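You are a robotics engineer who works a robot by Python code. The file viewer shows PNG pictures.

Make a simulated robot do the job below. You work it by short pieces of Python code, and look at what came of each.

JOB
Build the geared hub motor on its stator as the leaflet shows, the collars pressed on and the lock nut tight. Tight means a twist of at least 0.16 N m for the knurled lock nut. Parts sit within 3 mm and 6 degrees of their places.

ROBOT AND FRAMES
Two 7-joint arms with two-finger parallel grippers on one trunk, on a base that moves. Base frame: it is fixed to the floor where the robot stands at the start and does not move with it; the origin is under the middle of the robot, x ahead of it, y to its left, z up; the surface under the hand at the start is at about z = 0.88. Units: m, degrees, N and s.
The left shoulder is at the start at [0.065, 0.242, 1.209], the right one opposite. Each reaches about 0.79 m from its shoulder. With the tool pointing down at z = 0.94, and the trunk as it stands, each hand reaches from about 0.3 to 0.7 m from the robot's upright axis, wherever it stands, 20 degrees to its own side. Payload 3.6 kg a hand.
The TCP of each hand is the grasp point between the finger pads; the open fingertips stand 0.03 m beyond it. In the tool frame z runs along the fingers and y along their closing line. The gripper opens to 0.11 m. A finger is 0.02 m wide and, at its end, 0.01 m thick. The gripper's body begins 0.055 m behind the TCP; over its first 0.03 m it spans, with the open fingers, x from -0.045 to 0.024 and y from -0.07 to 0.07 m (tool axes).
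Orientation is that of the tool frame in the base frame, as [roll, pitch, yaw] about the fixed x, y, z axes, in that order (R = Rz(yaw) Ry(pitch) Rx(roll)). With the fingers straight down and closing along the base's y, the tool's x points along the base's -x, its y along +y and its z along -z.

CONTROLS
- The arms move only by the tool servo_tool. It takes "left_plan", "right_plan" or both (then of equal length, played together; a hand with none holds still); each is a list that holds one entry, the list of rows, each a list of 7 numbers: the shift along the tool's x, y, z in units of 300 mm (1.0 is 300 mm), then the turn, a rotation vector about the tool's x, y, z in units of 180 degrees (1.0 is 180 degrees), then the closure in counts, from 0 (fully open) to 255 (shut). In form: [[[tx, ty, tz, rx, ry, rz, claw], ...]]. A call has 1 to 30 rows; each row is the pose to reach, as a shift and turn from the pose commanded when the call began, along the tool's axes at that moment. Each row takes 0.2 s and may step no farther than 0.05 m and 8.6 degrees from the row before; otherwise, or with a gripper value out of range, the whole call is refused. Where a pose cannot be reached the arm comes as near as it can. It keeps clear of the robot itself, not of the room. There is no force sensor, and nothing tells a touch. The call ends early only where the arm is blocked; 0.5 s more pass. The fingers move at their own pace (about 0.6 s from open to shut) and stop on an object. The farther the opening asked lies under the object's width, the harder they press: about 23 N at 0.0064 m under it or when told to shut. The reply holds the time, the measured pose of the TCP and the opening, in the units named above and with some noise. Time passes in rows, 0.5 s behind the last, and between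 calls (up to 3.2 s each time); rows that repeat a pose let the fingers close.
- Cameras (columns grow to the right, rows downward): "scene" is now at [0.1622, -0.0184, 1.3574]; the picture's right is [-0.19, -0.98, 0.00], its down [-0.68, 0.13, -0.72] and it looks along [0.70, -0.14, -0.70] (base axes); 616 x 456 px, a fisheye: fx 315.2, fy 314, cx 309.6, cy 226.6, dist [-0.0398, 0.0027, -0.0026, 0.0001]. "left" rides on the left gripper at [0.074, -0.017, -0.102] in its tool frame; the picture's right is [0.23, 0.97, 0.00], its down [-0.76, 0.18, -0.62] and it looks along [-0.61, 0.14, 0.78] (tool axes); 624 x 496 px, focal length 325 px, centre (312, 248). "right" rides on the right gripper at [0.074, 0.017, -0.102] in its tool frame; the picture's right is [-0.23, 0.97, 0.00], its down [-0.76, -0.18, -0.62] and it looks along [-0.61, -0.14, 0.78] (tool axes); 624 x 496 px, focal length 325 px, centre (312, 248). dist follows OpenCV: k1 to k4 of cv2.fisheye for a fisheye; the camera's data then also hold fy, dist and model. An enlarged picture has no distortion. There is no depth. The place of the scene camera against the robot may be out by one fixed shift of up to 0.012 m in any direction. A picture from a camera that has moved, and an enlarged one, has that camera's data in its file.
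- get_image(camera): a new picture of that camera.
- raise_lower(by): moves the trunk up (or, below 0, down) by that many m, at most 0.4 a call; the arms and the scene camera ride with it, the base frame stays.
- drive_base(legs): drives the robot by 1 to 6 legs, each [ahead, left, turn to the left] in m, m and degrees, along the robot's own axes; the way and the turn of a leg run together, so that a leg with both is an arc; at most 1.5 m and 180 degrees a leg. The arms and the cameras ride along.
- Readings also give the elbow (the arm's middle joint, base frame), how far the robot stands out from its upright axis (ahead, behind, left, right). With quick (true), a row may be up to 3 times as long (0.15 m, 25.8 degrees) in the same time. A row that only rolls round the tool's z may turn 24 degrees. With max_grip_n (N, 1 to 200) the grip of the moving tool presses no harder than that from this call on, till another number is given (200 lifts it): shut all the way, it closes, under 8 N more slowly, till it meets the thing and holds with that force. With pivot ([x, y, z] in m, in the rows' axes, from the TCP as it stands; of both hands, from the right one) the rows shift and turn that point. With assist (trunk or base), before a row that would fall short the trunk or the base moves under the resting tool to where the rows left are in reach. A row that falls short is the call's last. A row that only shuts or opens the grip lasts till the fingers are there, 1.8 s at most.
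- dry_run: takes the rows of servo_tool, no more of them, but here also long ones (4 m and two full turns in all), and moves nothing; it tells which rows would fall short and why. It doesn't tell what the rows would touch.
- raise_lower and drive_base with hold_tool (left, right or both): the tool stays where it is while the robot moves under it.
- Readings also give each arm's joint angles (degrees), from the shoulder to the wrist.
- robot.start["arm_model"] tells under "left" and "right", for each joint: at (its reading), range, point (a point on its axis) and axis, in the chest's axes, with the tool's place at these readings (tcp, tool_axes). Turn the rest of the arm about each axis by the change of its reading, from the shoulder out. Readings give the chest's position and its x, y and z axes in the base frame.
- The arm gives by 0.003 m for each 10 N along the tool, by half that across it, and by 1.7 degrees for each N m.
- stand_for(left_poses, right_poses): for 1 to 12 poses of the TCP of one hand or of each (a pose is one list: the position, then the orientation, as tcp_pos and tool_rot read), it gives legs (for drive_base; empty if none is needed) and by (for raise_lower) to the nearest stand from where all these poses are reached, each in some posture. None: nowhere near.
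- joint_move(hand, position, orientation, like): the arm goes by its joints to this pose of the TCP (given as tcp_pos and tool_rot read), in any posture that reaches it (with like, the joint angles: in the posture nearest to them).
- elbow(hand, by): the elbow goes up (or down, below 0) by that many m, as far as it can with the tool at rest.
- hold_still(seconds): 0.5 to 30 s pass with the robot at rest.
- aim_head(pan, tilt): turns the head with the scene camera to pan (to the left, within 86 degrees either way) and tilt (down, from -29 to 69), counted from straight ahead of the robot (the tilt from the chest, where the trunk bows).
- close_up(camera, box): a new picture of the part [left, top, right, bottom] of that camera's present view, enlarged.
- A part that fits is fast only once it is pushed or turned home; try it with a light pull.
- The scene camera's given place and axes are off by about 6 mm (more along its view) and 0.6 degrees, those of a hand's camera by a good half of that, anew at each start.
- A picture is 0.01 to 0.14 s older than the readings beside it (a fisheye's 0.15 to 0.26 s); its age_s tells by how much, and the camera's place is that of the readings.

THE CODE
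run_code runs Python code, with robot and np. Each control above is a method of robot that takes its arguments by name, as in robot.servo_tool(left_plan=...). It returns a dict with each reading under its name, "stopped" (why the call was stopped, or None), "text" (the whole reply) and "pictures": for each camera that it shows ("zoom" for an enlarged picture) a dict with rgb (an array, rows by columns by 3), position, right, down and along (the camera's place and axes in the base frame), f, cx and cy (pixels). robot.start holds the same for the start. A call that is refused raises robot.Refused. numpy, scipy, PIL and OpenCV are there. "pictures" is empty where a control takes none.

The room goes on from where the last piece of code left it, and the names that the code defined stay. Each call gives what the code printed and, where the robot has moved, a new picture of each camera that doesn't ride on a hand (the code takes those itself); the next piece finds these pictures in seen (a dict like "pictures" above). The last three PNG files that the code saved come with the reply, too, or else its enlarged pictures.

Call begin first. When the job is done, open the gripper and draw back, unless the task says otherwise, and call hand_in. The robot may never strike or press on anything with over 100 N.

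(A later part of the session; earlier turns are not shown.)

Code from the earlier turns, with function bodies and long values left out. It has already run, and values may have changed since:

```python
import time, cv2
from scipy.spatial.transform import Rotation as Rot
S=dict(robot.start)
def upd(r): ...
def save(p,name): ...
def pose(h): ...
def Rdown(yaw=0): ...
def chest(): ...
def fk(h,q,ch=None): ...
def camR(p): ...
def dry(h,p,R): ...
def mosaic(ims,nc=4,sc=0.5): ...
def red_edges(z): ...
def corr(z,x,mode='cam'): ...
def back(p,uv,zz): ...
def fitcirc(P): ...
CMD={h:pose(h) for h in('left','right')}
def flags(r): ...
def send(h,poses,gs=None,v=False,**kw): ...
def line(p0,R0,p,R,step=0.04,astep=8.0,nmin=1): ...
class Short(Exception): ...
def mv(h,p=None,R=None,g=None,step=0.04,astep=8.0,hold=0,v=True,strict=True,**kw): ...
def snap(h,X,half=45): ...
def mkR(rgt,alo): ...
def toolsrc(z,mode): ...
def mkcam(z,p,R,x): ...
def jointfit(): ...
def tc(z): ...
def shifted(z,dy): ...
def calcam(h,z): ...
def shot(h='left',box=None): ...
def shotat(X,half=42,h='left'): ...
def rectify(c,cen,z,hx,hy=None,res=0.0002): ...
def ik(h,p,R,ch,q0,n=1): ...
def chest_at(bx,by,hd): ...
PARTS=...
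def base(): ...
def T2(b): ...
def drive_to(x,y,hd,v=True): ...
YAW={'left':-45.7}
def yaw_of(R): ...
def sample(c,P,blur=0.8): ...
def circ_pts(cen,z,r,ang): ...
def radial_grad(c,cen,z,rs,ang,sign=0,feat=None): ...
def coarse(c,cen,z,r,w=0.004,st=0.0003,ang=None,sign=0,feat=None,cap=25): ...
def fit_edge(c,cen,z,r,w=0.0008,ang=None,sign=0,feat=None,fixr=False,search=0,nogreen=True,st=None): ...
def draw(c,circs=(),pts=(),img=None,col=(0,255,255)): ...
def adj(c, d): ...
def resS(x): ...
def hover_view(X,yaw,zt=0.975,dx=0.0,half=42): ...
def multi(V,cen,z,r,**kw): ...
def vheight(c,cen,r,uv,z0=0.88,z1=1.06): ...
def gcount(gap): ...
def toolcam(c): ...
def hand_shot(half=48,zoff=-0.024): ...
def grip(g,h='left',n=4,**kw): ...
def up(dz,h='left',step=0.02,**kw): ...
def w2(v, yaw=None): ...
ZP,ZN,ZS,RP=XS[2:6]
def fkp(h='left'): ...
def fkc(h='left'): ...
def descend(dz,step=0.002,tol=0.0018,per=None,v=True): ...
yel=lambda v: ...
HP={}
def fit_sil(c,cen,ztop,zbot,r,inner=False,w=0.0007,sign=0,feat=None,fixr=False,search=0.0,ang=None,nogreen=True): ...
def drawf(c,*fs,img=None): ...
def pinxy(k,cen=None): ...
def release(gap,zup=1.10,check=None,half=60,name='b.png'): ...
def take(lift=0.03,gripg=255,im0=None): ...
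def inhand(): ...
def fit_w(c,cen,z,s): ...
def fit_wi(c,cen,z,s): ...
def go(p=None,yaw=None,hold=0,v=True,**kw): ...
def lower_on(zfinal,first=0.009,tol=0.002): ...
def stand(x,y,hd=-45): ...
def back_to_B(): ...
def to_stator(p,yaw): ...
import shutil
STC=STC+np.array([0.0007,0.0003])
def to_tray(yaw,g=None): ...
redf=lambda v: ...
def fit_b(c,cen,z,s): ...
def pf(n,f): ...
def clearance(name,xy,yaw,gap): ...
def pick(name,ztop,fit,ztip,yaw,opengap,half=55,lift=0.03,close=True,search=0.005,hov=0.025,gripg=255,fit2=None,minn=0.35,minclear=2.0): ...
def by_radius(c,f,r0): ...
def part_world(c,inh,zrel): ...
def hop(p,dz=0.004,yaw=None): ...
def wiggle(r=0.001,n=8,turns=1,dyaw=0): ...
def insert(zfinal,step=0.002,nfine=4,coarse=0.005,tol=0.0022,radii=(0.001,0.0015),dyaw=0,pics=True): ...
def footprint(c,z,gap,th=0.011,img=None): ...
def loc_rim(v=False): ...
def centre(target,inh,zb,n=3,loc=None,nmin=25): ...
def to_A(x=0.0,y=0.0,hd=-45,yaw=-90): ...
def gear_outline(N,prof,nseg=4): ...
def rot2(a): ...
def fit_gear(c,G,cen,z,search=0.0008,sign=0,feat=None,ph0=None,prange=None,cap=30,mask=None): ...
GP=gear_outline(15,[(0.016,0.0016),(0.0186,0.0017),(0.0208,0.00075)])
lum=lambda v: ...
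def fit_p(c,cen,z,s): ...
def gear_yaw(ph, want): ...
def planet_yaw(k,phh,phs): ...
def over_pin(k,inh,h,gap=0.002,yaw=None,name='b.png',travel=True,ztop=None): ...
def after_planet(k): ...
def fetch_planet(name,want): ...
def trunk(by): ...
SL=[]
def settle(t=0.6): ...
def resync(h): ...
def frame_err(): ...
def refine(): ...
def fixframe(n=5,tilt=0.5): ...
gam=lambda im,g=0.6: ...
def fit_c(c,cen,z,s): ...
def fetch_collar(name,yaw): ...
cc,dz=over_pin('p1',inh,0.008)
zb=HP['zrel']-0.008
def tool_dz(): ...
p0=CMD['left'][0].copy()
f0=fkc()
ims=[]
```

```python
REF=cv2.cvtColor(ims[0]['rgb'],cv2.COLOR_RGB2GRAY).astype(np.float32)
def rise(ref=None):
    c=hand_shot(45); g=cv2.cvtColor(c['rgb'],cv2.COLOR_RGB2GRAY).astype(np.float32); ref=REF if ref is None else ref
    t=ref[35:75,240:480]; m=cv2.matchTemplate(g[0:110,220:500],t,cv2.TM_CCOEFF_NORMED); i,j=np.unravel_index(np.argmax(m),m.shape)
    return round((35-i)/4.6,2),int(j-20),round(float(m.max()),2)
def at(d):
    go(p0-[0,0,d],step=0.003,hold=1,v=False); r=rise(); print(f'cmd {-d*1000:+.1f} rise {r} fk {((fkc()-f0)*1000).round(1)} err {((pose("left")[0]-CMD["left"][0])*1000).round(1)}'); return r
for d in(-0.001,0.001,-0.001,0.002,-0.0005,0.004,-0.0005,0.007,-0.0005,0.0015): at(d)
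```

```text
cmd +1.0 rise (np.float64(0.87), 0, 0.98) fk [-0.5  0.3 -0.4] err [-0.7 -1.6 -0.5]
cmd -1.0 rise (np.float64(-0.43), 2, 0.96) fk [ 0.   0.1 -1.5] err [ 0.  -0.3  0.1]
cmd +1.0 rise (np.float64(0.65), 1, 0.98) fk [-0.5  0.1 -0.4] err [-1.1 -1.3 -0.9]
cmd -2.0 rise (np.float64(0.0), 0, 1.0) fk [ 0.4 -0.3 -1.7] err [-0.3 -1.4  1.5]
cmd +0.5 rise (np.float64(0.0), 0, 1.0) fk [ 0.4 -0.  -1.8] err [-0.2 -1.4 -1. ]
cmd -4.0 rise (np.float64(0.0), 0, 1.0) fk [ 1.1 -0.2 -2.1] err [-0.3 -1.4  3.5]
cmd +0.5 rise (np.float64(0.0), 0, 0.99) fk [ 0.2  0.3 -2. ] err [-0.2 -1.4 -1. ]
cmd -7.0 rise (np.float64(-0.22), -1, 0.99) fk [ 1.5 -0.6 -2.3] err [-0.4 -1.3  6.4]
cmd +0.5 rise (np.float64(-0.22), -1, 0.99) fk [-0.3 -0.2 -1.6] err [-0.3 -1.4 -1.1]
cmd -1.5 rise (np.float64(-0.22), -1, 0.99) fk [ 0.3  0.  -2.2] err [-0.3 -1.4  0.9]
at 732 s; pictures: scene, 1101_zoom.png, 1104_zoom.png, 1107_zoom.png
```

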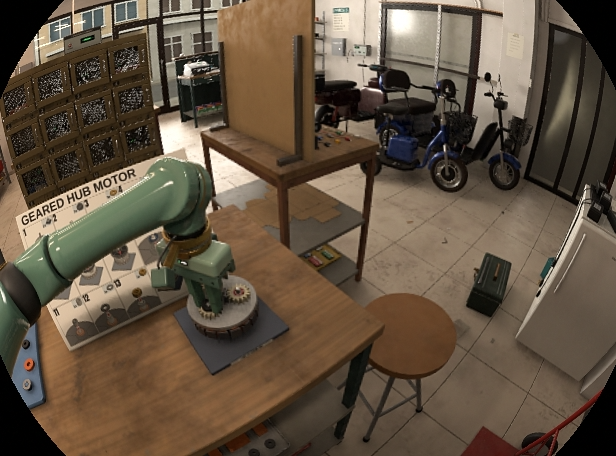

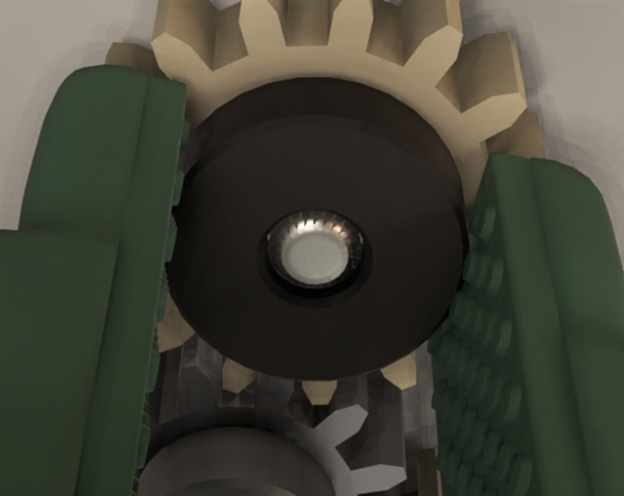

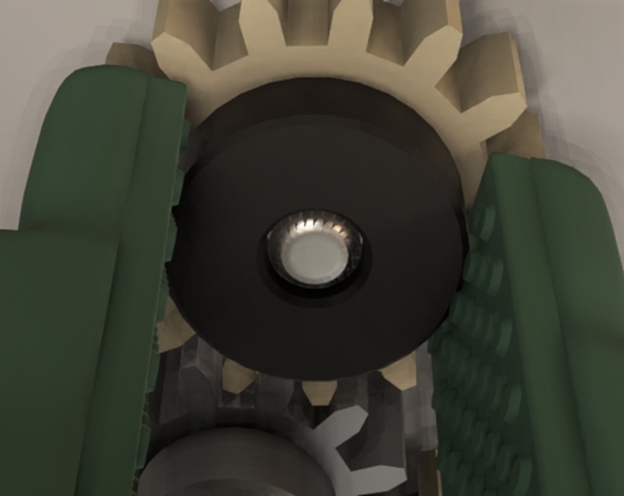

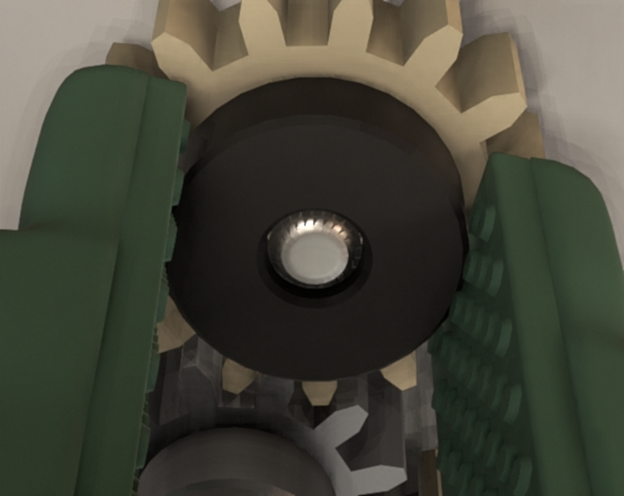

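```python
go(p0-[0,0,0.001],hold=1,v=False)
c=release(0.034,check=[(pinxy('p1',cc),ZP+0.0225,0.013)])
shutil.copy('b.png','c.png')
to_tray(-40)
print(dry('left',[*PARTS['collarB'],0.916],Rdown(-40)))
go([0.62,-0.02,1.02],v=False)
inh=fetch_collar('collarB',-60)
def to_stator(p,yaw):
    p0=CMD['left'][0]
    if p0[2]<1.05: go([p0[0],p0[1],max(p0[2],0.99)],v=False)
    go([0.50,min(0.0,p0[1]),1.08],v=False); go([0.47,-0.38,1.12],np.clip(yaw,-200,0),v=False); go([p[0],p[1],1.12],yaw,v=False); go(p,hold=2,step=0.02)
cc,dz=over_pin('p3',inh,0.008); zb=HP['zrel']-0.008
```

```text
gap 0.0336
every row is in reach
t=744.6 cmd [ 0.714  -0.05    0.9412] yaw -60.0 err [-0.6 -0.6 -0.2] gap 0.0356 q [107.3, 93.6, -114.0, 72.5, 120.7, -90.9, -9.1] elbow [0.4441, 0.0357, 1.1957]
hover [714.28 -50.03] r 12.939 n 89/90 rms 0.039
clear (14.1, 'rim')
lag [(4.0, [0.5, -0.5, 0.7]), (8.0, [0.7, -0.7, 0.3]), (12.0, [1.3, -0.6, 0.3])]
low [-0.67 -0.51] r 12.917 n 84/90 rms 0.035
gap 0.0245
in hand [0.64 0.35] r 13.011 n 66/90 rms 0.045
in hand [0.63 0.36] r 13.01 n 68/90 rms 0.049
gap 0.0245
in hand [0.63 0.35] r 13.005 n 68/90 rms 0.052
[0.5984 0.3394] -0.023947851784303698 -0.02399999999999991
t=763.7 cmd [ 0.5462 -0.5307  1.0141] yaw -180.0 err [-0.2 -1.4 -0.5] gap 0.0242 q [83.8, 36.5, -70.6, 83.7, 121.6, -124.5, -46.6] elbow [0.5143, -0.2439, 1.1627]
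   off(tool) [0.43 0.14] dz 0.17 n 55
   off(tool) [0.53 0.34] dz 0.14 n 53
   off(tool) [ 0.15 -0.49] dz 0.15 n 59
at 769 s; pictures: scene, c.png, a.png, b.png
```

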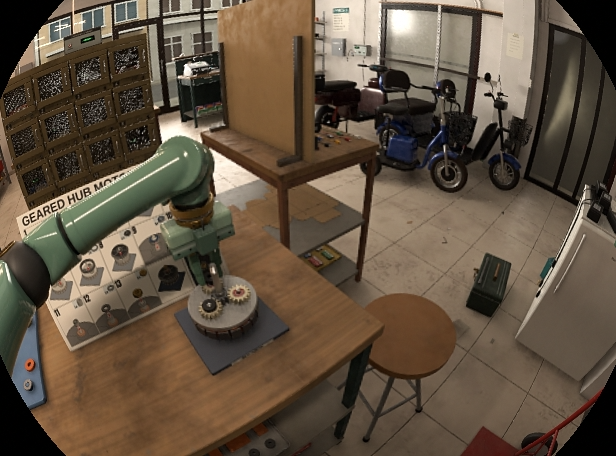

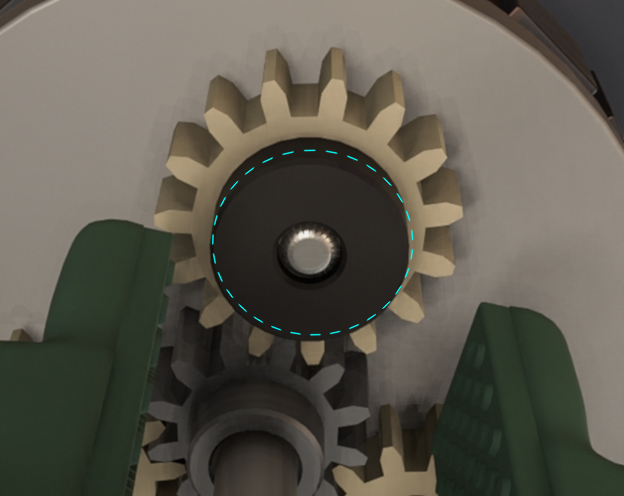

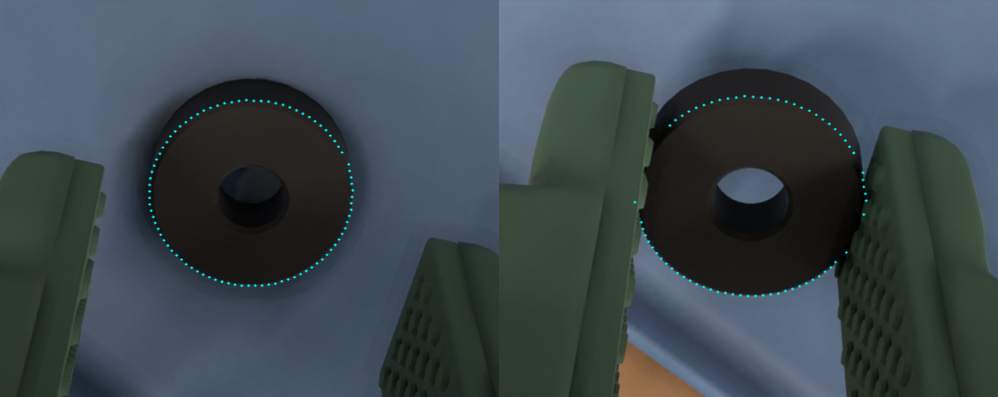

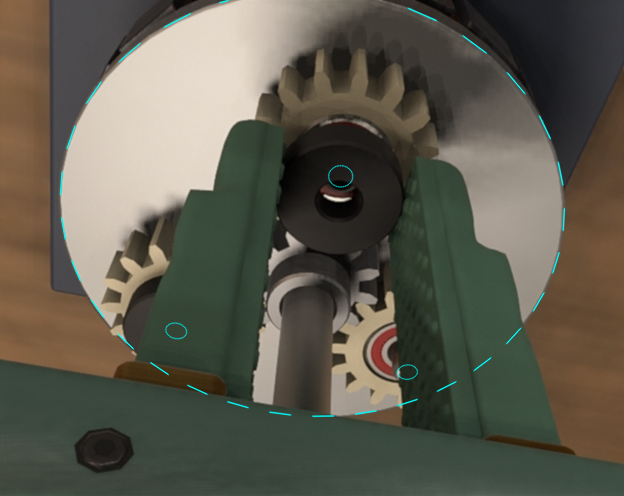

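```python
def press_collar():
    global p0,f0,REF
    base_e=np.mean([m[0][2]-c[0][2] for c,m in SL[-4:]])
    ok=insert(ZP+0.015-zb,nfine=5,radii=(0.001,0.0015))
    if not ok: raise Exception('stall')
    p0=CMD['left'][0].copy(); f0=fkc()
    go(p0-[0,0,0.0065],step=0.002,hold=1,v=False); zs=[pose('left')[0][2]]
    go(p0-[0,0,0.001],step=0.003,hold=1,v=False); zs.append(pose('left')[0][2]); a=hand_shot(45); REF=cv2.cvtColor(a['rgb'],cv2.COLOR_RGB2GRAY).astype(np.float32)
    neutral=p0[2]-(np.mean(zs)-base_e); print('base',base_e*1000,'neutral below p0',neutral*1000)
    neutral=float(np.clip(neutral,-0.001,0.0015))
    r=at(neutral-0.0017); b=hand_shot(45); at(neutral+0.003); at(neutral+0.0003)
    save(mosaic([gam(a),gam(b)],2,0.8),'b.png'); return r
press_collar()
```

```text
insert True [(2.0, 0.7), (4.0, 0.5), (6.0, 0.6), (8.0, 1.0), (9.5, 0.8)]
base 0.46925474353237684 neutral below p0 -0.19067758396218437
cmd +1.9 rise (np.float64(0.0), 0, 1.0) fk [-0.8  0.9 -1.1] err [-1.6 -1.8 -1.2]
cmd -2.8 rise (np.float64(-0.22), -1, 0.99) fk [ 0.4  0.6 -1.4] err [-1.6 -1.7  3.5]
cmd -0.1 rise (np.float64(-0.22), -1, 0.99) fk [ 0.1  0.9 -0.7] err [-1.5 -1.8  0.8]
at 782 s; pictures: scene, a.png, b.png
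```

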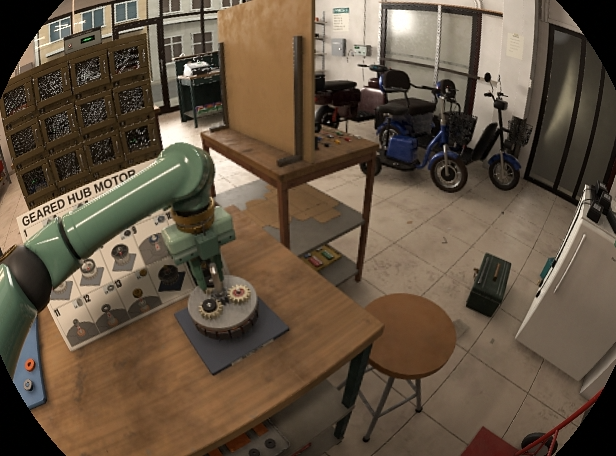

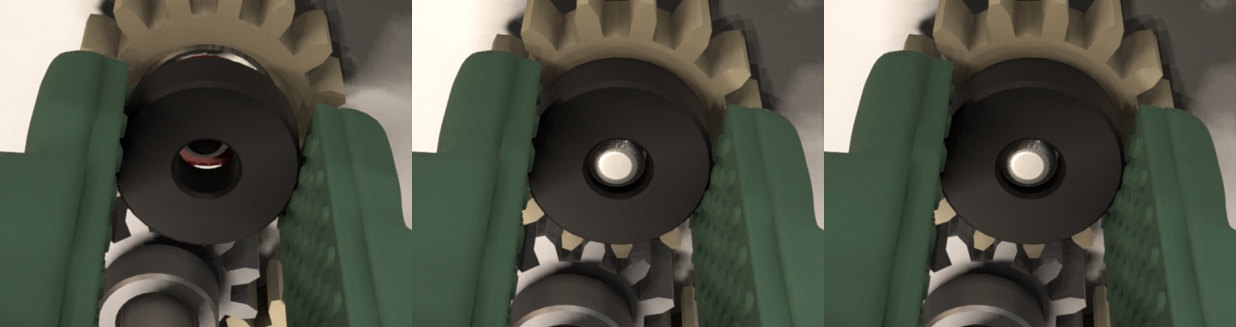

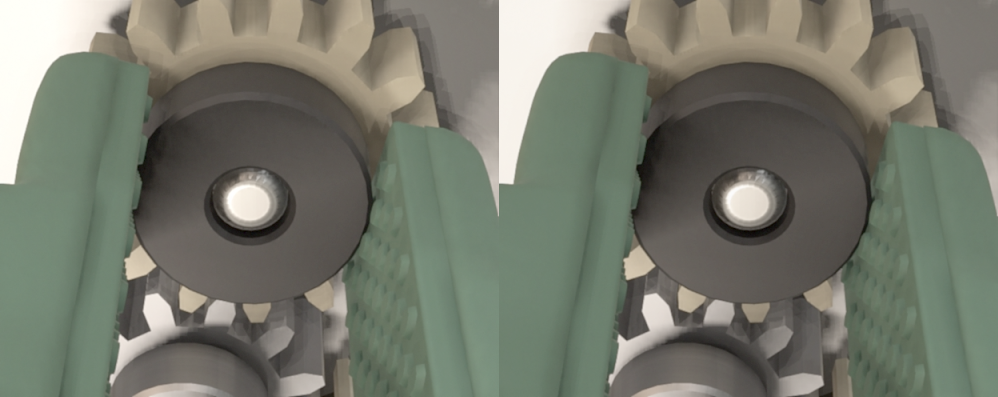

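```python
c=release(0.034,check=[(pinxy('p3',cc),ZP+0.0225,0.013)])
to_A(0.025,-0.06,yaw=-30)
go([0.58,0.08,1.11],v=False); trunk(-0.1)
for d in([0.62,0.08,1.0],[0.68,0.07,1.0],[0.74,0.05,1.0],[0.79,0.03,1.0],[0.82,0.01,0.98]): go(d,-5,hold=1,v=False)
p=fixframe(3); go(p)
inh=fetch_collar('collarA',0)
print(frame_err())
```

```text
gap 0.0333
base [  0.026   -0.0626 -45.4   ] tcp [0.5302 0.0908 1.08  ] -30.16
trunk [0.0863, -0.1184, 1.109] [] None
tilt 0.17998987968307026 [0.5803 0.0796 1.0098]
fix z -0.8 tilt [-0.09  0.14 -0.3 ] fk [-0.09  0.11 -0.32]
t=805.2 cmd [0.82 0.01 0.98] yaw -5.0 err [ 0.5 -0.   1.5] gap 0.0333 q [-32.0, 121.2, 21.9, 57.8, 152.5, -96.1, 51.8] elbow [0.5565, 0.1247, 1.2046]
t=807.8 cmd [0.85   0.003  0.9412] yaw 0.0 err [-0.8 -0.7  0.9] gap 0.0357 q [-48.9, 123.9, 33.9, 43.5, 153.4, -96.2, 51.1] elbow [0.5736, 0.0876, 1.1656]
hover [851.17   4.77] r 12.827 n 90/90 rms 0.040
clear (4.7, 'bluebrg')
lag [(4.0, [0.5, 0.4, 0.2]), (8.0, [-0.4, 1.1, -0.1]), (12.0, [0.3, 0.2, 0.3])]
low [-0.05 -0.15] r 12.794 n 83/90 rms 0.047
gap 0.025
in hand [0.64 0.13] r 12.858 n 71/90 rms 0.061
in hand [-2.1  -0.66] r 13.088 n 37/90 rms 0.092
gap 0.025
in hand [-1.95 -0.75] r 13.245 n 37/90 rms 0.103
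[-3.3245 -1.0436] -0.02155886995306039 -0.02399999999999991
(array([-0.311 , -0.0236,  0.6667,  0.1   , -0.    , -0.0333]), array([0.9556, 0.7091, 0.704 , 0.    , 0.    , 0.0471]), 6)
at 816 s; pictures: scene, b.png, a.png
```

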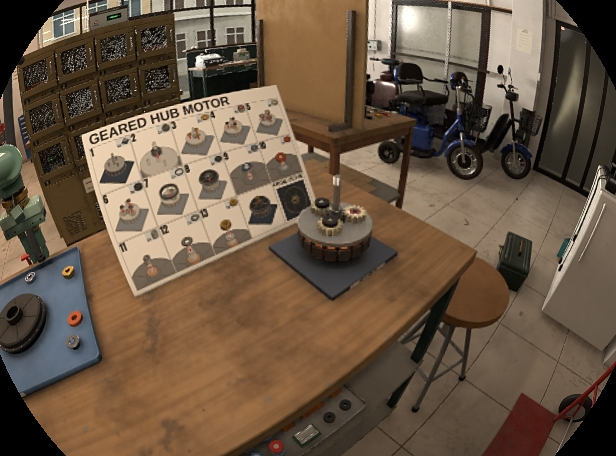

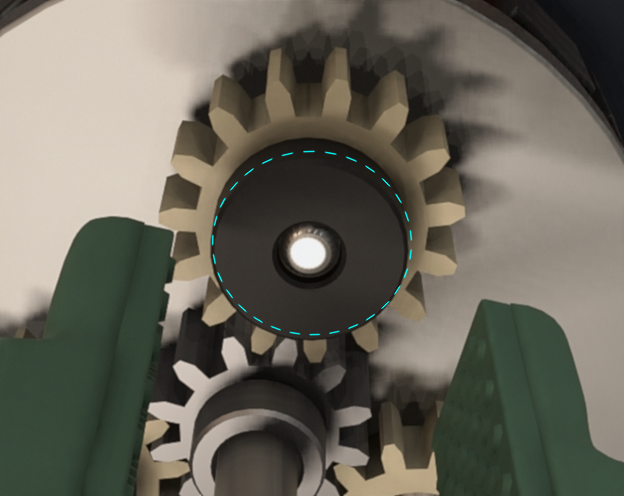

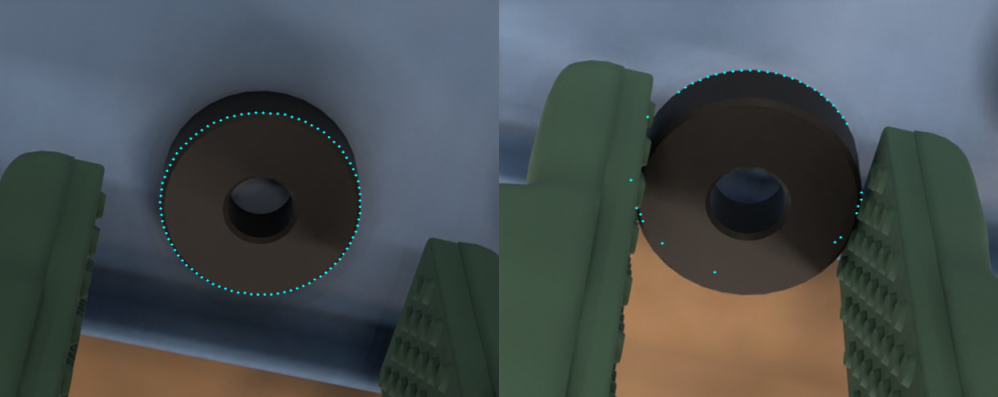

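```python
HP['zrel']=-0.024
go([0.85,0.004,0.99],v=False); go([0.72,0.10,1.0],v=False); go([0.58,0.16,0.98],-10,hold=1)
c,f=inhand(); inh,zr=by_radius(c,f,0.013); zr+=0.0005; print(inh*1000,zr); save(drawf(c,f),'c.png')
inh=0.7*inh+0.3*f['c']; HP['zrel']=0.7*zr+0.3*HP['zrel']
def back_from_low():
    go([0.58,0.12,1.01],-30,v=False); trunk(0.1)
    if S['left_elbow'][2]>1.28: r=upd(robot.elbow(hand='left',by=float(1.25-S['left_elbow'][2]))); print(flags(r),S['left_joint angles'])
    go([0.53,base()[1]+0.23,1.08],-60,hold=1); stand(0,-0.30)
back_from_low()
def prefix(k,yaw):
    p=np.r_[pinxy(k),1.075]; to_stator(p,yaw)
    for dz_ in(1.068,1.06,1.052): go([p[0],p[1],dz_],hold=1,v=False)
    fixframe(4)
prefix('p2',-295)
zb=HP['zrel']-0.008; p=np.r_[pinxy('p2')-w2(inh),ZN+0.002-zb]; go(p+[0,0,0.004],hold=1); go(p,hold=1)
cc,dz=over_pin('p2',inh,0.008,travel=False)
```

```text
t=820.9 cmd [0.58 0.16 0.98] yaw -10.0 err [-0.3  0.9  2.1] gap 0.0248 q [-54.0, 57.8, 93.0, 123.0, 158.0, -154.8, 102.1] elbow [0.3793, 0.3296, 1.0467]
in hand [0.36 0.07] r 12.821 n 57/90 rms 0.066
[1.4325 0.3056] -0.025846384814140644
trunk [0.063, -0.0941, 1.2023] ['the right hand was carried 0.02 m aside'] None
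tilt 0.24675288103875861 [0.5796 0.1208 1.1102]
t=826.4 cmd [0.53   0.1674 1.08  ] yaw -60.0 err [ 1.4 -0.7  2.3] gap 0.0248 q [-59.9, 56.6, 92.3, 129.8, 157.7, -152.2, 55.8] elbow [0.346, 0.3583, 1.1484]
base [ -0.0018  -0.296  -45.3   ] tcp [ 0.5018 -0.0694  1.08  ] -60.01
FLAG None ['left hand out of reach, approached as far as the arm can: row 12 (row 12: joint 1, 2 at its end (1 is at the shoulder); short by 0.016 m and 8.0 degrees)']
Traceback (most recent call last):
  File "code88", line 12, in prefix
    p=np.r_[pinxy(k),1.075]; to_stator(p,yaw)
                             ~~~~~~~~~^^^^^^^
  File "code85", line 12, in to_stator
    go([0.50,min(0.0,p0[1]),1.08],v=False); go([0.47,-0.38,1.12],np.clip(yaw,-200,0),v=False); go([p[0],p[1],1.12],yaw,v=False); go(p,hold=2,step=0.02)
                                                                                               ~~^^^^^^^^^^^^^^^^^^^^^^^^^^^^^^
  File "code48", line 5, in go
    r=_go(p,yaw,hold=min(hold,1),v=False,**kw); h=kw.get('h','left')
  File "code27", line 18, in go
    raise Short(str(r['flags'])+str(r['stopped']))
Short: ['left hand out of reach, approached as far as the arm can: row 12 (row 12: joint 1, 2 at its end (1 is at the shoulder); short by 0.016 m and 8.0 degrees)']None
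at 838 s; pictures: scene, c.png
```

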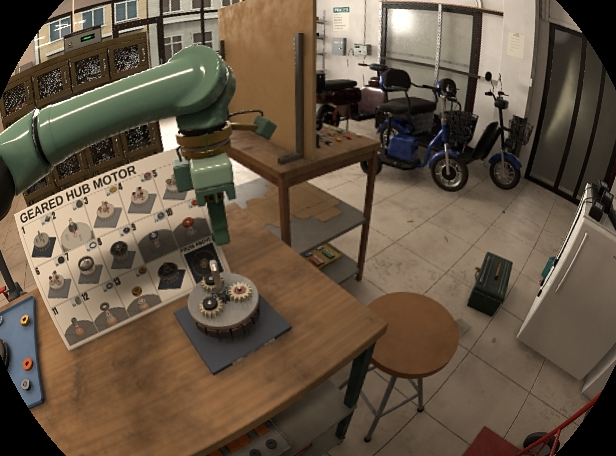

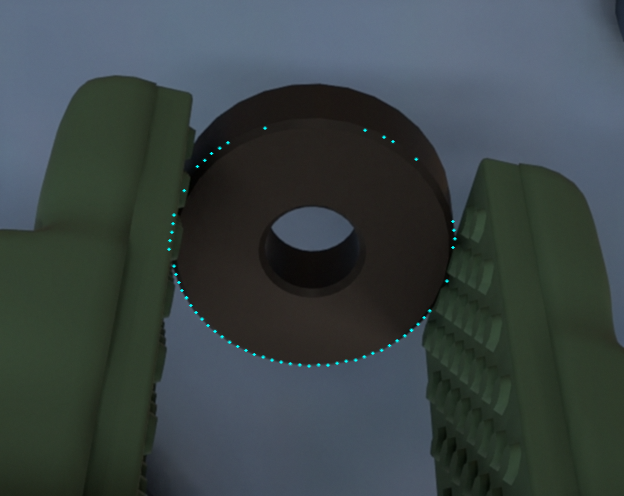

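```python
print(S['left_joint angles'],CMD['left'][0],YAW,S['left_elbow'],S['chest position'],S['right_tcp_pos'])
go([0.47,-0.40,1.12],-200); go([0.47,-0.24,1.09],-100,hold=1)
q=np.array(S['left_joint angles']); pts=fk('left',q)[2]; sh=pts[1]; print('shoulder',sh,'singular elbow',sh+chest()[1][:,1]*0.313,'wrist',pts[5],np.linalg.norm(sh+chest()[1][:,1]*0.313-pts[5]))
```

```text
[-64.3, 146.5, 82.9, 87.8, 142.5, -114.3, -150.1] [ 0.4919 -0.546   1.1202] {'left': np.float64(-286.9264322349305)} [0.5094, -0.2552, 1.2843] [0.0328, -0.3303, 1.205] [0.0047, -0.6852, 1.3077]
t=840.2 cmd [ 0.47 -0.4   1.12] yaw -200.0 err [ 1.2 -1.3  2.4] gap 0.0248 q [-36.1, 126.0, 55.1, 118.9, 145.1, -99.8, -69.0] elbow [0.4945, -0.1171, 1.3368]
t=843.9 cmd [ 0.47 -0.24  1.09] yaw -100.0 err [ 2.6 -0.6  2.4] gap 0.0248 q [5.4, 82.4, 25.2, 137.2, 160.0, -145.1, 50.7] elbow [0.4572, 0.0258, 1.1722]
shoulder [ 0.219  -0.1738  1.2041] singular elbow [0.4414 0.0465 1.2041] wrist [ 0.4727 -0.2405  1.2838] 0.29943846009076225
at 844 s; pictures: scene
```

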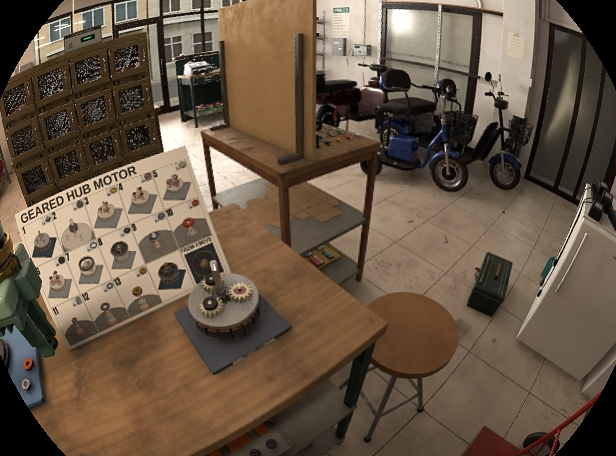

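```python
def swap_to(q0,tolm=0.08):
    q=np.array(S['left_joint angles']); p,R=fk('left',q)[:2]; q1,e=ik('left',p,R,chest(),np.array(q0,float))
    path=[fk('left',q+(q1-q)*t) for t in np.linspace(0,1,11)]; dev=max(np.linalg.norm(x[0]-p) for x in path); low=min(x[0][2] for x in path)
    print(q1,e,'dev',dev,'low',low,'elbow',path[-1][2][3],'tilt',max(np.degrees(np.arccos(-x[1][2,2])) for x in path))
    if e>1 or dev>tolm: raise Exception('no')
    y0=YAW['left']; pc=CMD['left'][0]
    r=upd(robot.joint_move(hand='left',position=[float(x) for x in pc],orientation=[180.,0.,float((y0+360)%360-180)],like=[float(x) for x in q1]))
    settle(0.8); print(flags(r),S['left_joint angles'],S['left_elbow'],(pose('left')[0]-pc)*1000,S['left_finger_gap'])
    CMD['left']=(pc-[0,0,0.0009],Rdown(y0)); SL.clear()
swap_to([110,82,-75,137,148,-125,35])
```

```text
code90:5: RuntimeWarning: invalid value encountered in arccos
  print(q1,e,'dev',dev,'low',low,'elbow',path[-1][2][3],'tilt',max(np.degrees(np.arccos(-x[1][2,2])) for x in path))
[ 105.502    93.0864  -78.8734  137.2041  151.0454 -130.0082   37.9141] 1.5570706698876686e-05 dev 0.013171416965083569 low 1.093861694398076 elbow [0.4491 0.0388 1.2113] tilt nan
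Traceback (most recent call last):
  File "code90", line 11, in <module>
    swap_to([110,82,-75,137,148,-125,35])
    ~~~~~~~^^^^^^^^^^^^^^^^^^^^^^^^^^^^^^
  File "code90", line 8, in swap_to
    r=upd(robot.joint_move(hand='left',position=[float(x) for x in pc],orientation=[180.,0.,float((y0+360)%360-180)],like=[float(x) for x in q1]))
          ~~~~~~~~~~~~~~~~^^^^^^^^^^^^^^^^^^^^^^^^^^^^^^^^^^^^^^^^^^^^^^^^^^^^^^^^^^^^^^^^^^^^^^^^^^^^^^^^^^^^^^^^^^^^^^^^^^^^^^^^^^^^^^^^^^^^^^^
Refused: it found no way there; nothing moved
at 844 s; pictures: scene
```

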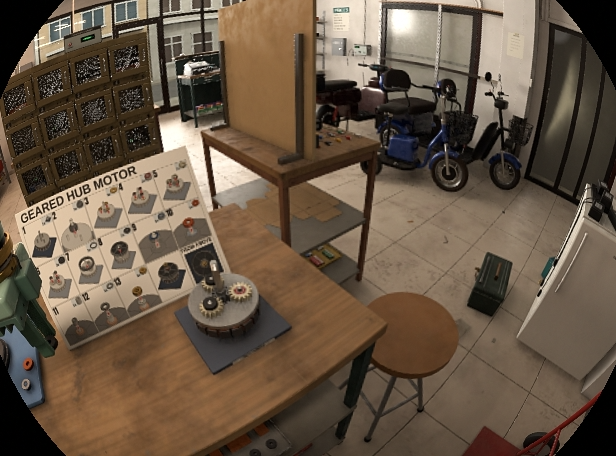

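```python
go([0.47,-0.29,1.08],-100); go([0.47,-0.34,1.09],-100); go([0.47,-0.40,1.10],-120)
```

```text
t=844.8 cmd [ 0.47 -0.29  1.08] yaw -100.0 err [ 3.2 -0.4  0.7] gap 0.0248 q [-8.3, 106.4, 23.5, 134.3, 137.8, -101.5, 25.6] elbow [0.4647, -0.0033, 1.2945]
t=845.6 cmd [ 0.47 -0.34  1.09] yaw -100.0 err [ 2.7 -0.9  2.1] gap 0.0248 q [-18.9, 120.0, 32.1, 128.6, 139.3, -90.2, 22.4] elbow [0.4748, -0.059, 1.3431]
t=846.6 cmd [ 0.47 -0.4   1.1 ] yaw -120.0 err [ 2.1 -1.4  0.5] gap 0.0248 q [-30.3, 129.7, 43.7, 120.1, 142.1, -88.4, 3.9] elbow [0.4843, -0.1197, 1.3579]
at 847 s; pictures: scene
```

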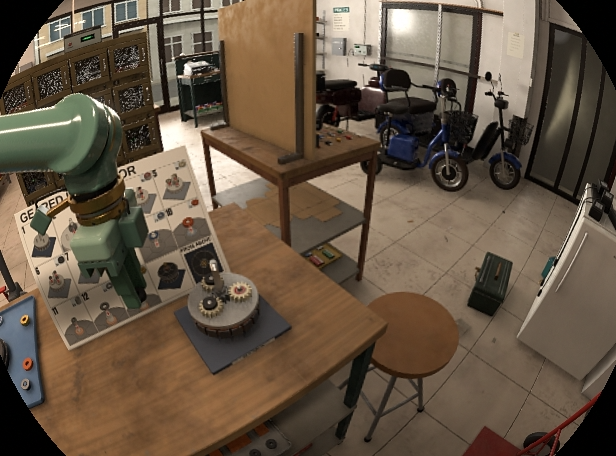

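```python
go([0.47,-0.29,1.06],-80); go([0.48,-0.15,1.04],-60); go([0.50,-0.02,1.04],-60)
```

```text
t=848.0 cmd [ 0.47 -0.29  1.06] yaw -80.0 err [3.2 0.7 2.9] gap 0.0248 q [-6.6, 108.2, 17.6, 135.1, 133.6, -95.7, 42.8] elbow [0.4637, -0.0073, 1.3006]
t=849.7 cmd [ 0.48 -0.15  1.04] yaw -60.0 err [ 4.2 -0.1  2.9] gap 0.0248 q [50.8, 124.8, -53.3, 138.9, 126.8, -81.9, 28.6] elbow [0.3441, 0.084, 1.3302]
t=851.1 cmd [ 0.5  -0.02  1.04] yaw -60.0 err [ 4.  -0.7  3.5] gap 0.0248 q [64.2, 137.6, -73.9, 126.3, 129.3, -83.4, -1.5] elbow [0.2623, 0.1086, 1.3238]
at 851 s; pictures: scene
```

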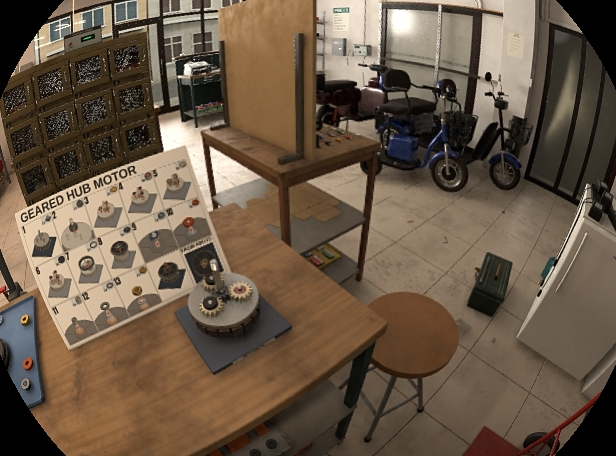

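```python
r=upd(robot.elbow(hand='left',by=-0.14)); print(flags(r),S['left_joint angles'],S['left_elbow']); settle()
def fullsync():
    y0=YAW['left']; resync('left'); p,R=CMD['left']; Rf=fk('left',S['left_joint angles'])[1]
    R=Rot.from_matrix(np.stack([R,R,Rf])).mean().as_matrix(); y_=yaw_of(R); YAW['left']=y_+360*np.round((y0-y_)/360); CMD['left']=(p-[0,0,0.0009],R)
fullsync()
go([0.48,-0.20,1.07],-80); go([0.47,-0.38,1.10],-160); print(S['left_joint angles'])
```

```text
[] [102.1, 132.4, -84.7, 126.2, 134.9, -123.0, 21.4] [0.2642, 0.1338, 1.1906]
t=855.2 cmd [ 0.48 -0.2   1.07] yaw -80.0 err [ 0.2 -2.   0.9] gap 0.0248 q [90.7, 103.7, -68.8, 138.5, 143.6, -121.4, 42.9] elbow [0.4076, 0.0787, 1.215]
t=858.2 cmd [ 0.47 -0.38  1.1 ] yaw -160.0 err [-0.6 -1.5  2.3] gap 0.0248 q [94.1, 61.5, -66.5, 123.3, 152.5, -138.1, 0.9] elbow [0.5267, -0.1128, 1.1998]
[94.1, 61.5, -66.5, 123.3, 152.5, -138.1, 0.9]
at 858 s; pictures: scene, 1274_zoom.png
```

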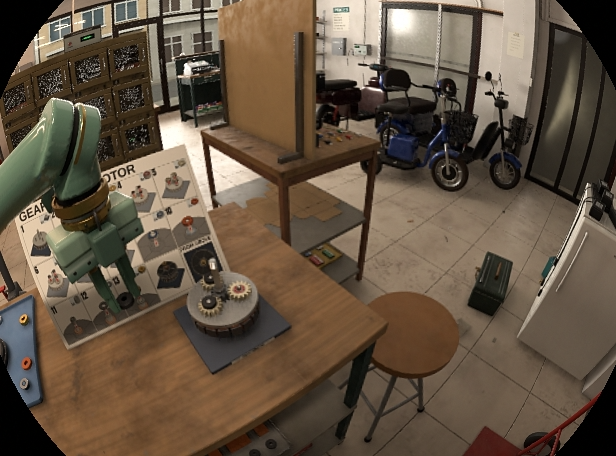

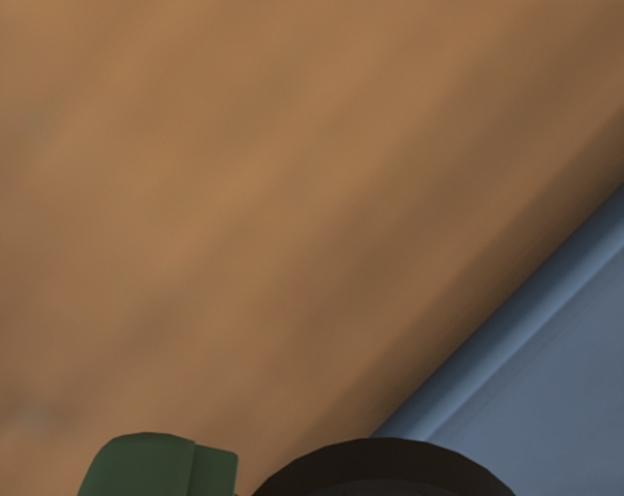

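```python
def fit_c2(c,cen,z,s): return fit_sil(c,cen,z-0.0005,z-0.0075,0.013,sign=1,feat=lum,search=s)
c=toolcam(hand_shot(48,HP['zrel'])); f=fit_c2(c,[0,0],HP['zrel'],0.002); pf('sil',f); print(by_radius(c,f,0.013),inh,HP['zrel']); save(drawf(c,f,img=gam(c)),'c.png')
p=np.r_[pinxy('p2'),1.10]; go(p,-295,hold=1)
for dz_ in(1.08,1.065,1.052): go([p[0],p[1],dz_],hold=1,v=False)
fixframe(4)
zb=HP['zrel']-0.008; p=np.r_[pinxy('p2')-w2(inh),ZN+0.002-zb]; go(p+[0,0,0.006],hold=1)
c,f,cc,dz=loc_rim(True); STC=cc.copy()
p=np.r_[pinxy('p2')-w2(inh),ZN+0.002-zb]; go(p,hold=1)
cc,dz=over_pin('p2',inh,0.008,travel=False)
```

```text
sil [0.74 0.27] r 12.968 n 87/120 rms 0.032
(array([0.0009, 0.0003]), np.float64(-0.02611668575518064)) [0.0011 0.0002] -0.02529246936989845
t=862.8 cmd [ 0.4951 -0.5605  1.1   ] yaw -295.0 err [ 0.6 -0.4  1.9] gap 0.0248 q [95.4, 29.2, -69.0, 84.7, 140.7, -140.9, -140.4] elbow [0.5149, -0.2878, 1.1961]
fix z 0.7 tilt [-0.14  0.17  0.3 ] fk [-0.14  0.3   0.32]
t=868.0 cmd [ 0.4949 -0.5616  1.0174] yaw -295.0 err [ 0.6 -0.1  2. ] gap 0.0248 q [82.2, 29.1, -64.7, 87.6, 125.5, -135.4, -145.8] elbow [0.5049, -0.2833, 1.1357]
rim [-0.346  -0.3159] dz -0.13 n 101
t=869.2 cmd [ 0.4945 -0.5619  1.0114] yaw -295.0 err [ 1.  -0.5  1.5] gap 0.0248 q [81.2, 29.1, -64.4, 87.7, 124.4, -134.9, -146.3] elbow [0.5052, -0.2808, 1.1276]
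   off(tool) [ 0.41 -0.07] dz 0.08 n 102
   off(tool) [-1.16 -0.24] dz 0.06 n 105
   off(tool) [-0.25 -0.2 ] dz 0.02 n 104
at 873 s; pictures: scene, c.png, b.png
```

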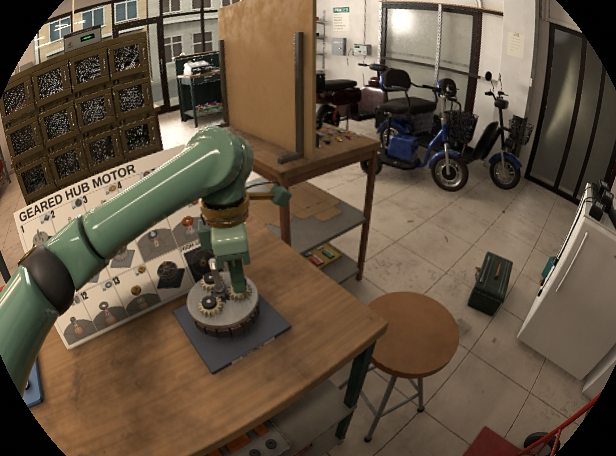

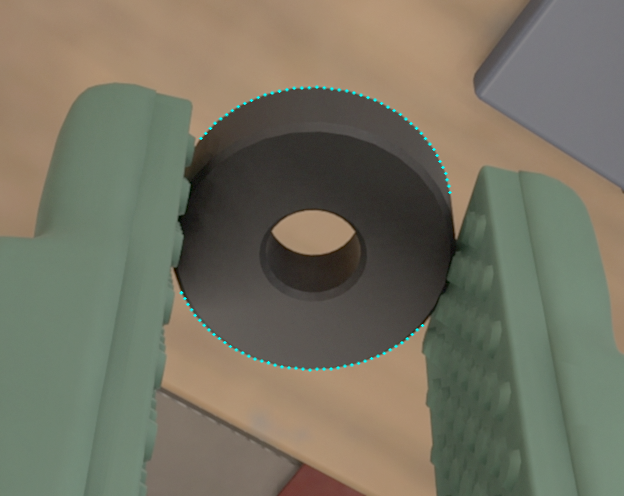

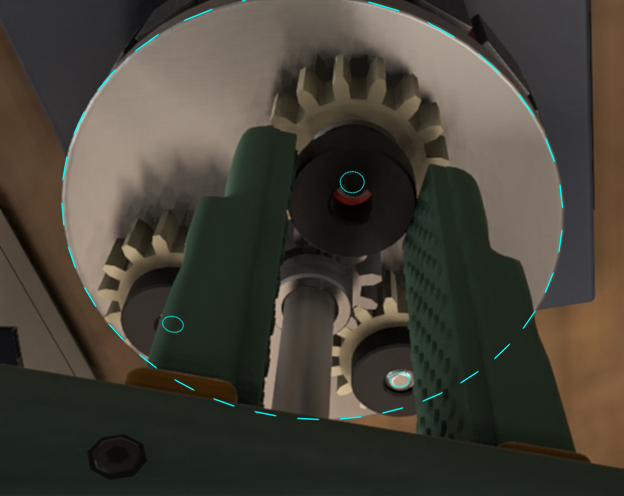

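```python
press_collar()
```

```text
insert True [(2.0, -1.1), (4.0, 0.0), (6.0, 1.3), (8.0, -0.0), (9.5, -0.1)]
base 1.6507112657858647 neutral below p0 3.3093224160379853
cmd +0.2 rise (np.float64(0.0), 0, 1.0) fk [-0.7  0.7 -1.1] err [-0.1  0.2 -1.7]
cmd -4.5 rise (np.float64(0.0), 0, 1.0) fk [-0.6 -0.  -1.2] err [-0.1  0.3  3. ]
cmd -1.8 rise (np.float64(0.0), 0, 0.99) fk [-0.2  0.5 -1.1] err [-0.1  0.2  0.3]
at 886 s; pictures: scene, a.png, b.png
```

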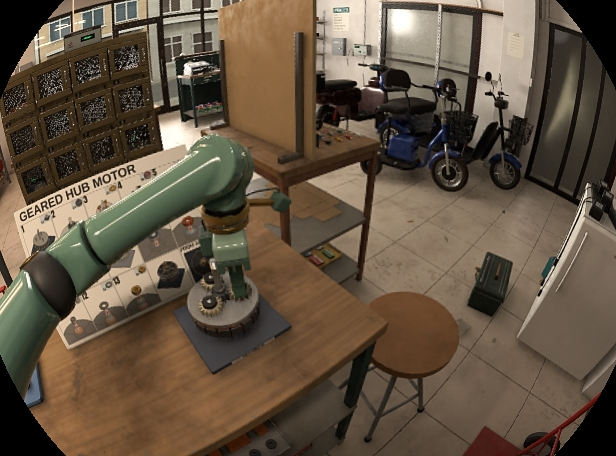

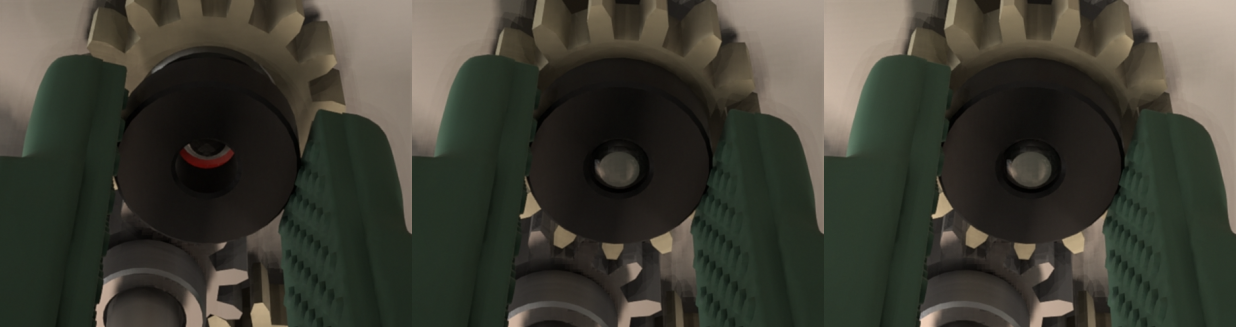

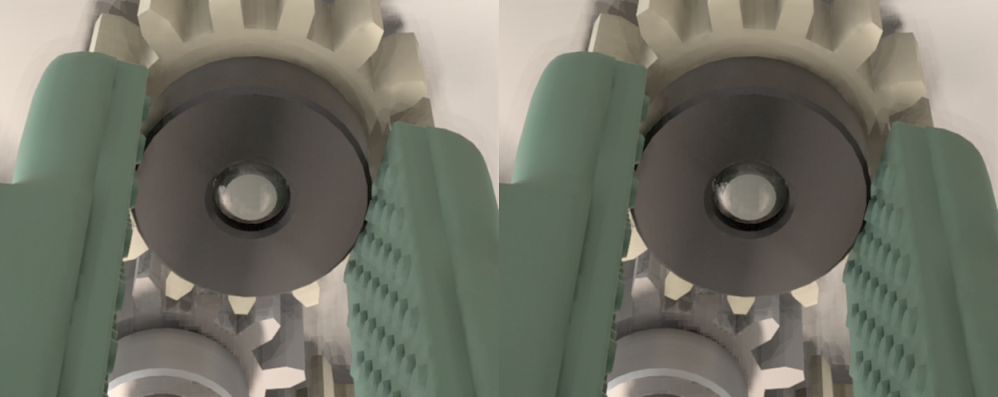

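```python
at(0.004); r=at(-0.0009); at(0.006); r2=at(0.0015)
c=release(0.034,check=[(pinxy('p2',cc),ZP+0.0225,0.013)])
go(np.r_[STC+Rdown(-240)[:2,0]*-0.035,1.085],-240,g=0,hold=1)
c,f,cc,dz=loc_rim(True); c=shotat([*STC,ZP+0.015],90)
def planets(c,cc,dz,v=True):
    G=[]
    for k in('p3','p1','p2'):
        g=fit_gear(c,GP,pinxy(k,cc),ZP+dz+0.015,search=0.001,sign=-1,feat=yel,mask=None); G.append(g); print(k,round(g['ph'],1),((g['c']-pinxy(k,cc))*1000).round(2),round(g['q'],1))
    return G
G=planets(c,cc,dz); save(drawf(c,*G),'a.png')
save(robot.close_up(camera='scene',box=[185,260,255,330])['pictures']['zoom'],'c.png')
```

```text
cmd -4.0 rise (np.float64(0.0), 0, 1.0) fk [-0.6 -0.  -1.2] err [-0.1  0.3  2.5]
cmd +0.9 rise (np.float64(0.0), 0, 1.0) fk [-1.1  0.6 -0.9] err [-0.1  0.2 -2.4]
cmd -6.0 rise (np.float64(0.0), 0, 0.99) fk [-0.1 -0.2 -1.2] err [-0.2  0.3  4.5]
cmd -1.5 rise (np.float64(0.0), 0, 1.0) fk [-0.8  0.3 -1. ] err [-0.1  0.2  0. ]
gap 0.0339
t=897.1 cmd [ 0.494  -0.5012  1.085 ] yaw -240.0 err [-0.8 -1.4  2. ] gap 0.11 q [102.6, 42.2, -82.5, 99.6, 138.7, -124.4, -93.3] elbow [0.5296, -0.2183, 1.2255]
rim [0.8087 1.0046] dz -0.16 n 116
p3 2.8 [-0.7 -0.2] 15.8
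p1 3.2 [-0.1 -0.5] 13.3
p2 3.0 [-0.2  0.3] 14.9
at 897 s; pictures: scene, b.png, a.png, c.png
```

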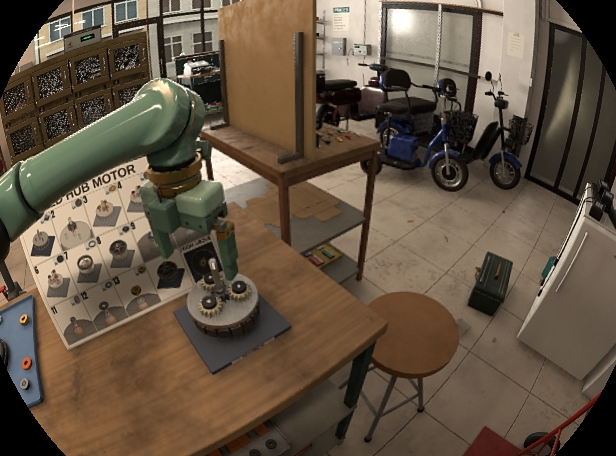

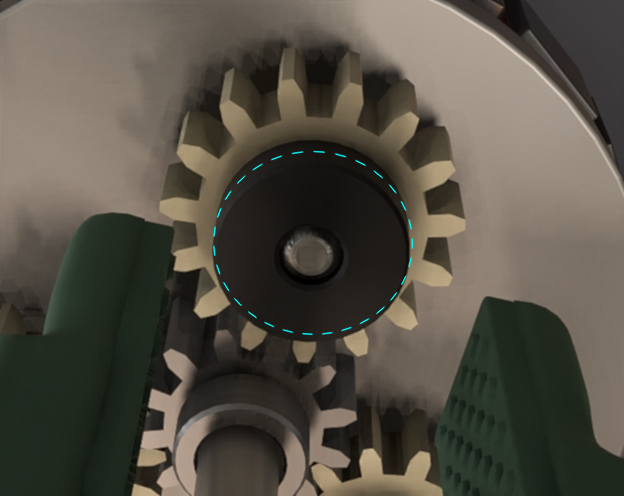

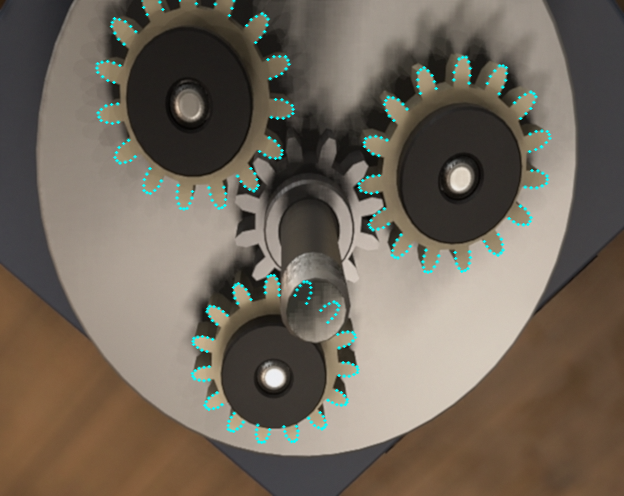

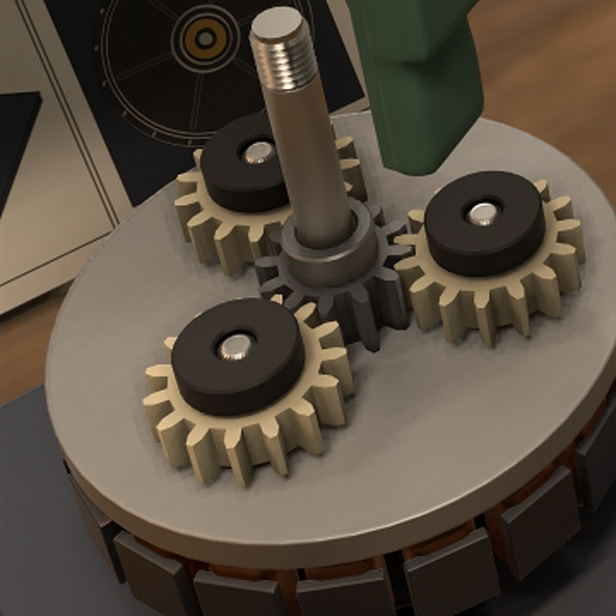

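```python
PHP=3.0; STC=0.5*(STC+cc)
to_A(0.02,0.10,yaw=-90)
X=np.array([0.799,0.283,0.899]); V=[]
go([0.62,0.28,1.03],v=False)
for p,yw in(([0.76,0.283,1.0],-90),([0.76,0.283,1.0],0)):
    go(p,yw,g=0,hold=1); V.append(shotat(X,125))
save(mosaic(V,2,1),'a.png'); save(np.hstack([rectify(c,X,0.899,0.07,0.07,0.00022) for c in V]),'b.png')
```

```text
base [  0.0206   0.1017 -45.3   ] tcp [0.5211 0.2424 1.08  ] -90.0
t=910.1 cmd [0.76  0.283 1.   ] yaw -90.0 err [1.  0.7 1.8] gap 0.11 q [117.2, 86.6, -112.3, 71.7, 125.2, -105.8, -26.3] elbow [0.495, 0.4043, 1.2052]
t=913.6 cmd [0.76  0.283 1.   ] yaw 0.0 err [0.  0.1 2.6] gap 0.11 q [113.2, 86.5, -108.1, 71.5, 125.0, -106.0, 63.8] elbow [0.4929, 0.4037, 1.2052]
at 914 s; pictures: scene, a.png, b.png
```

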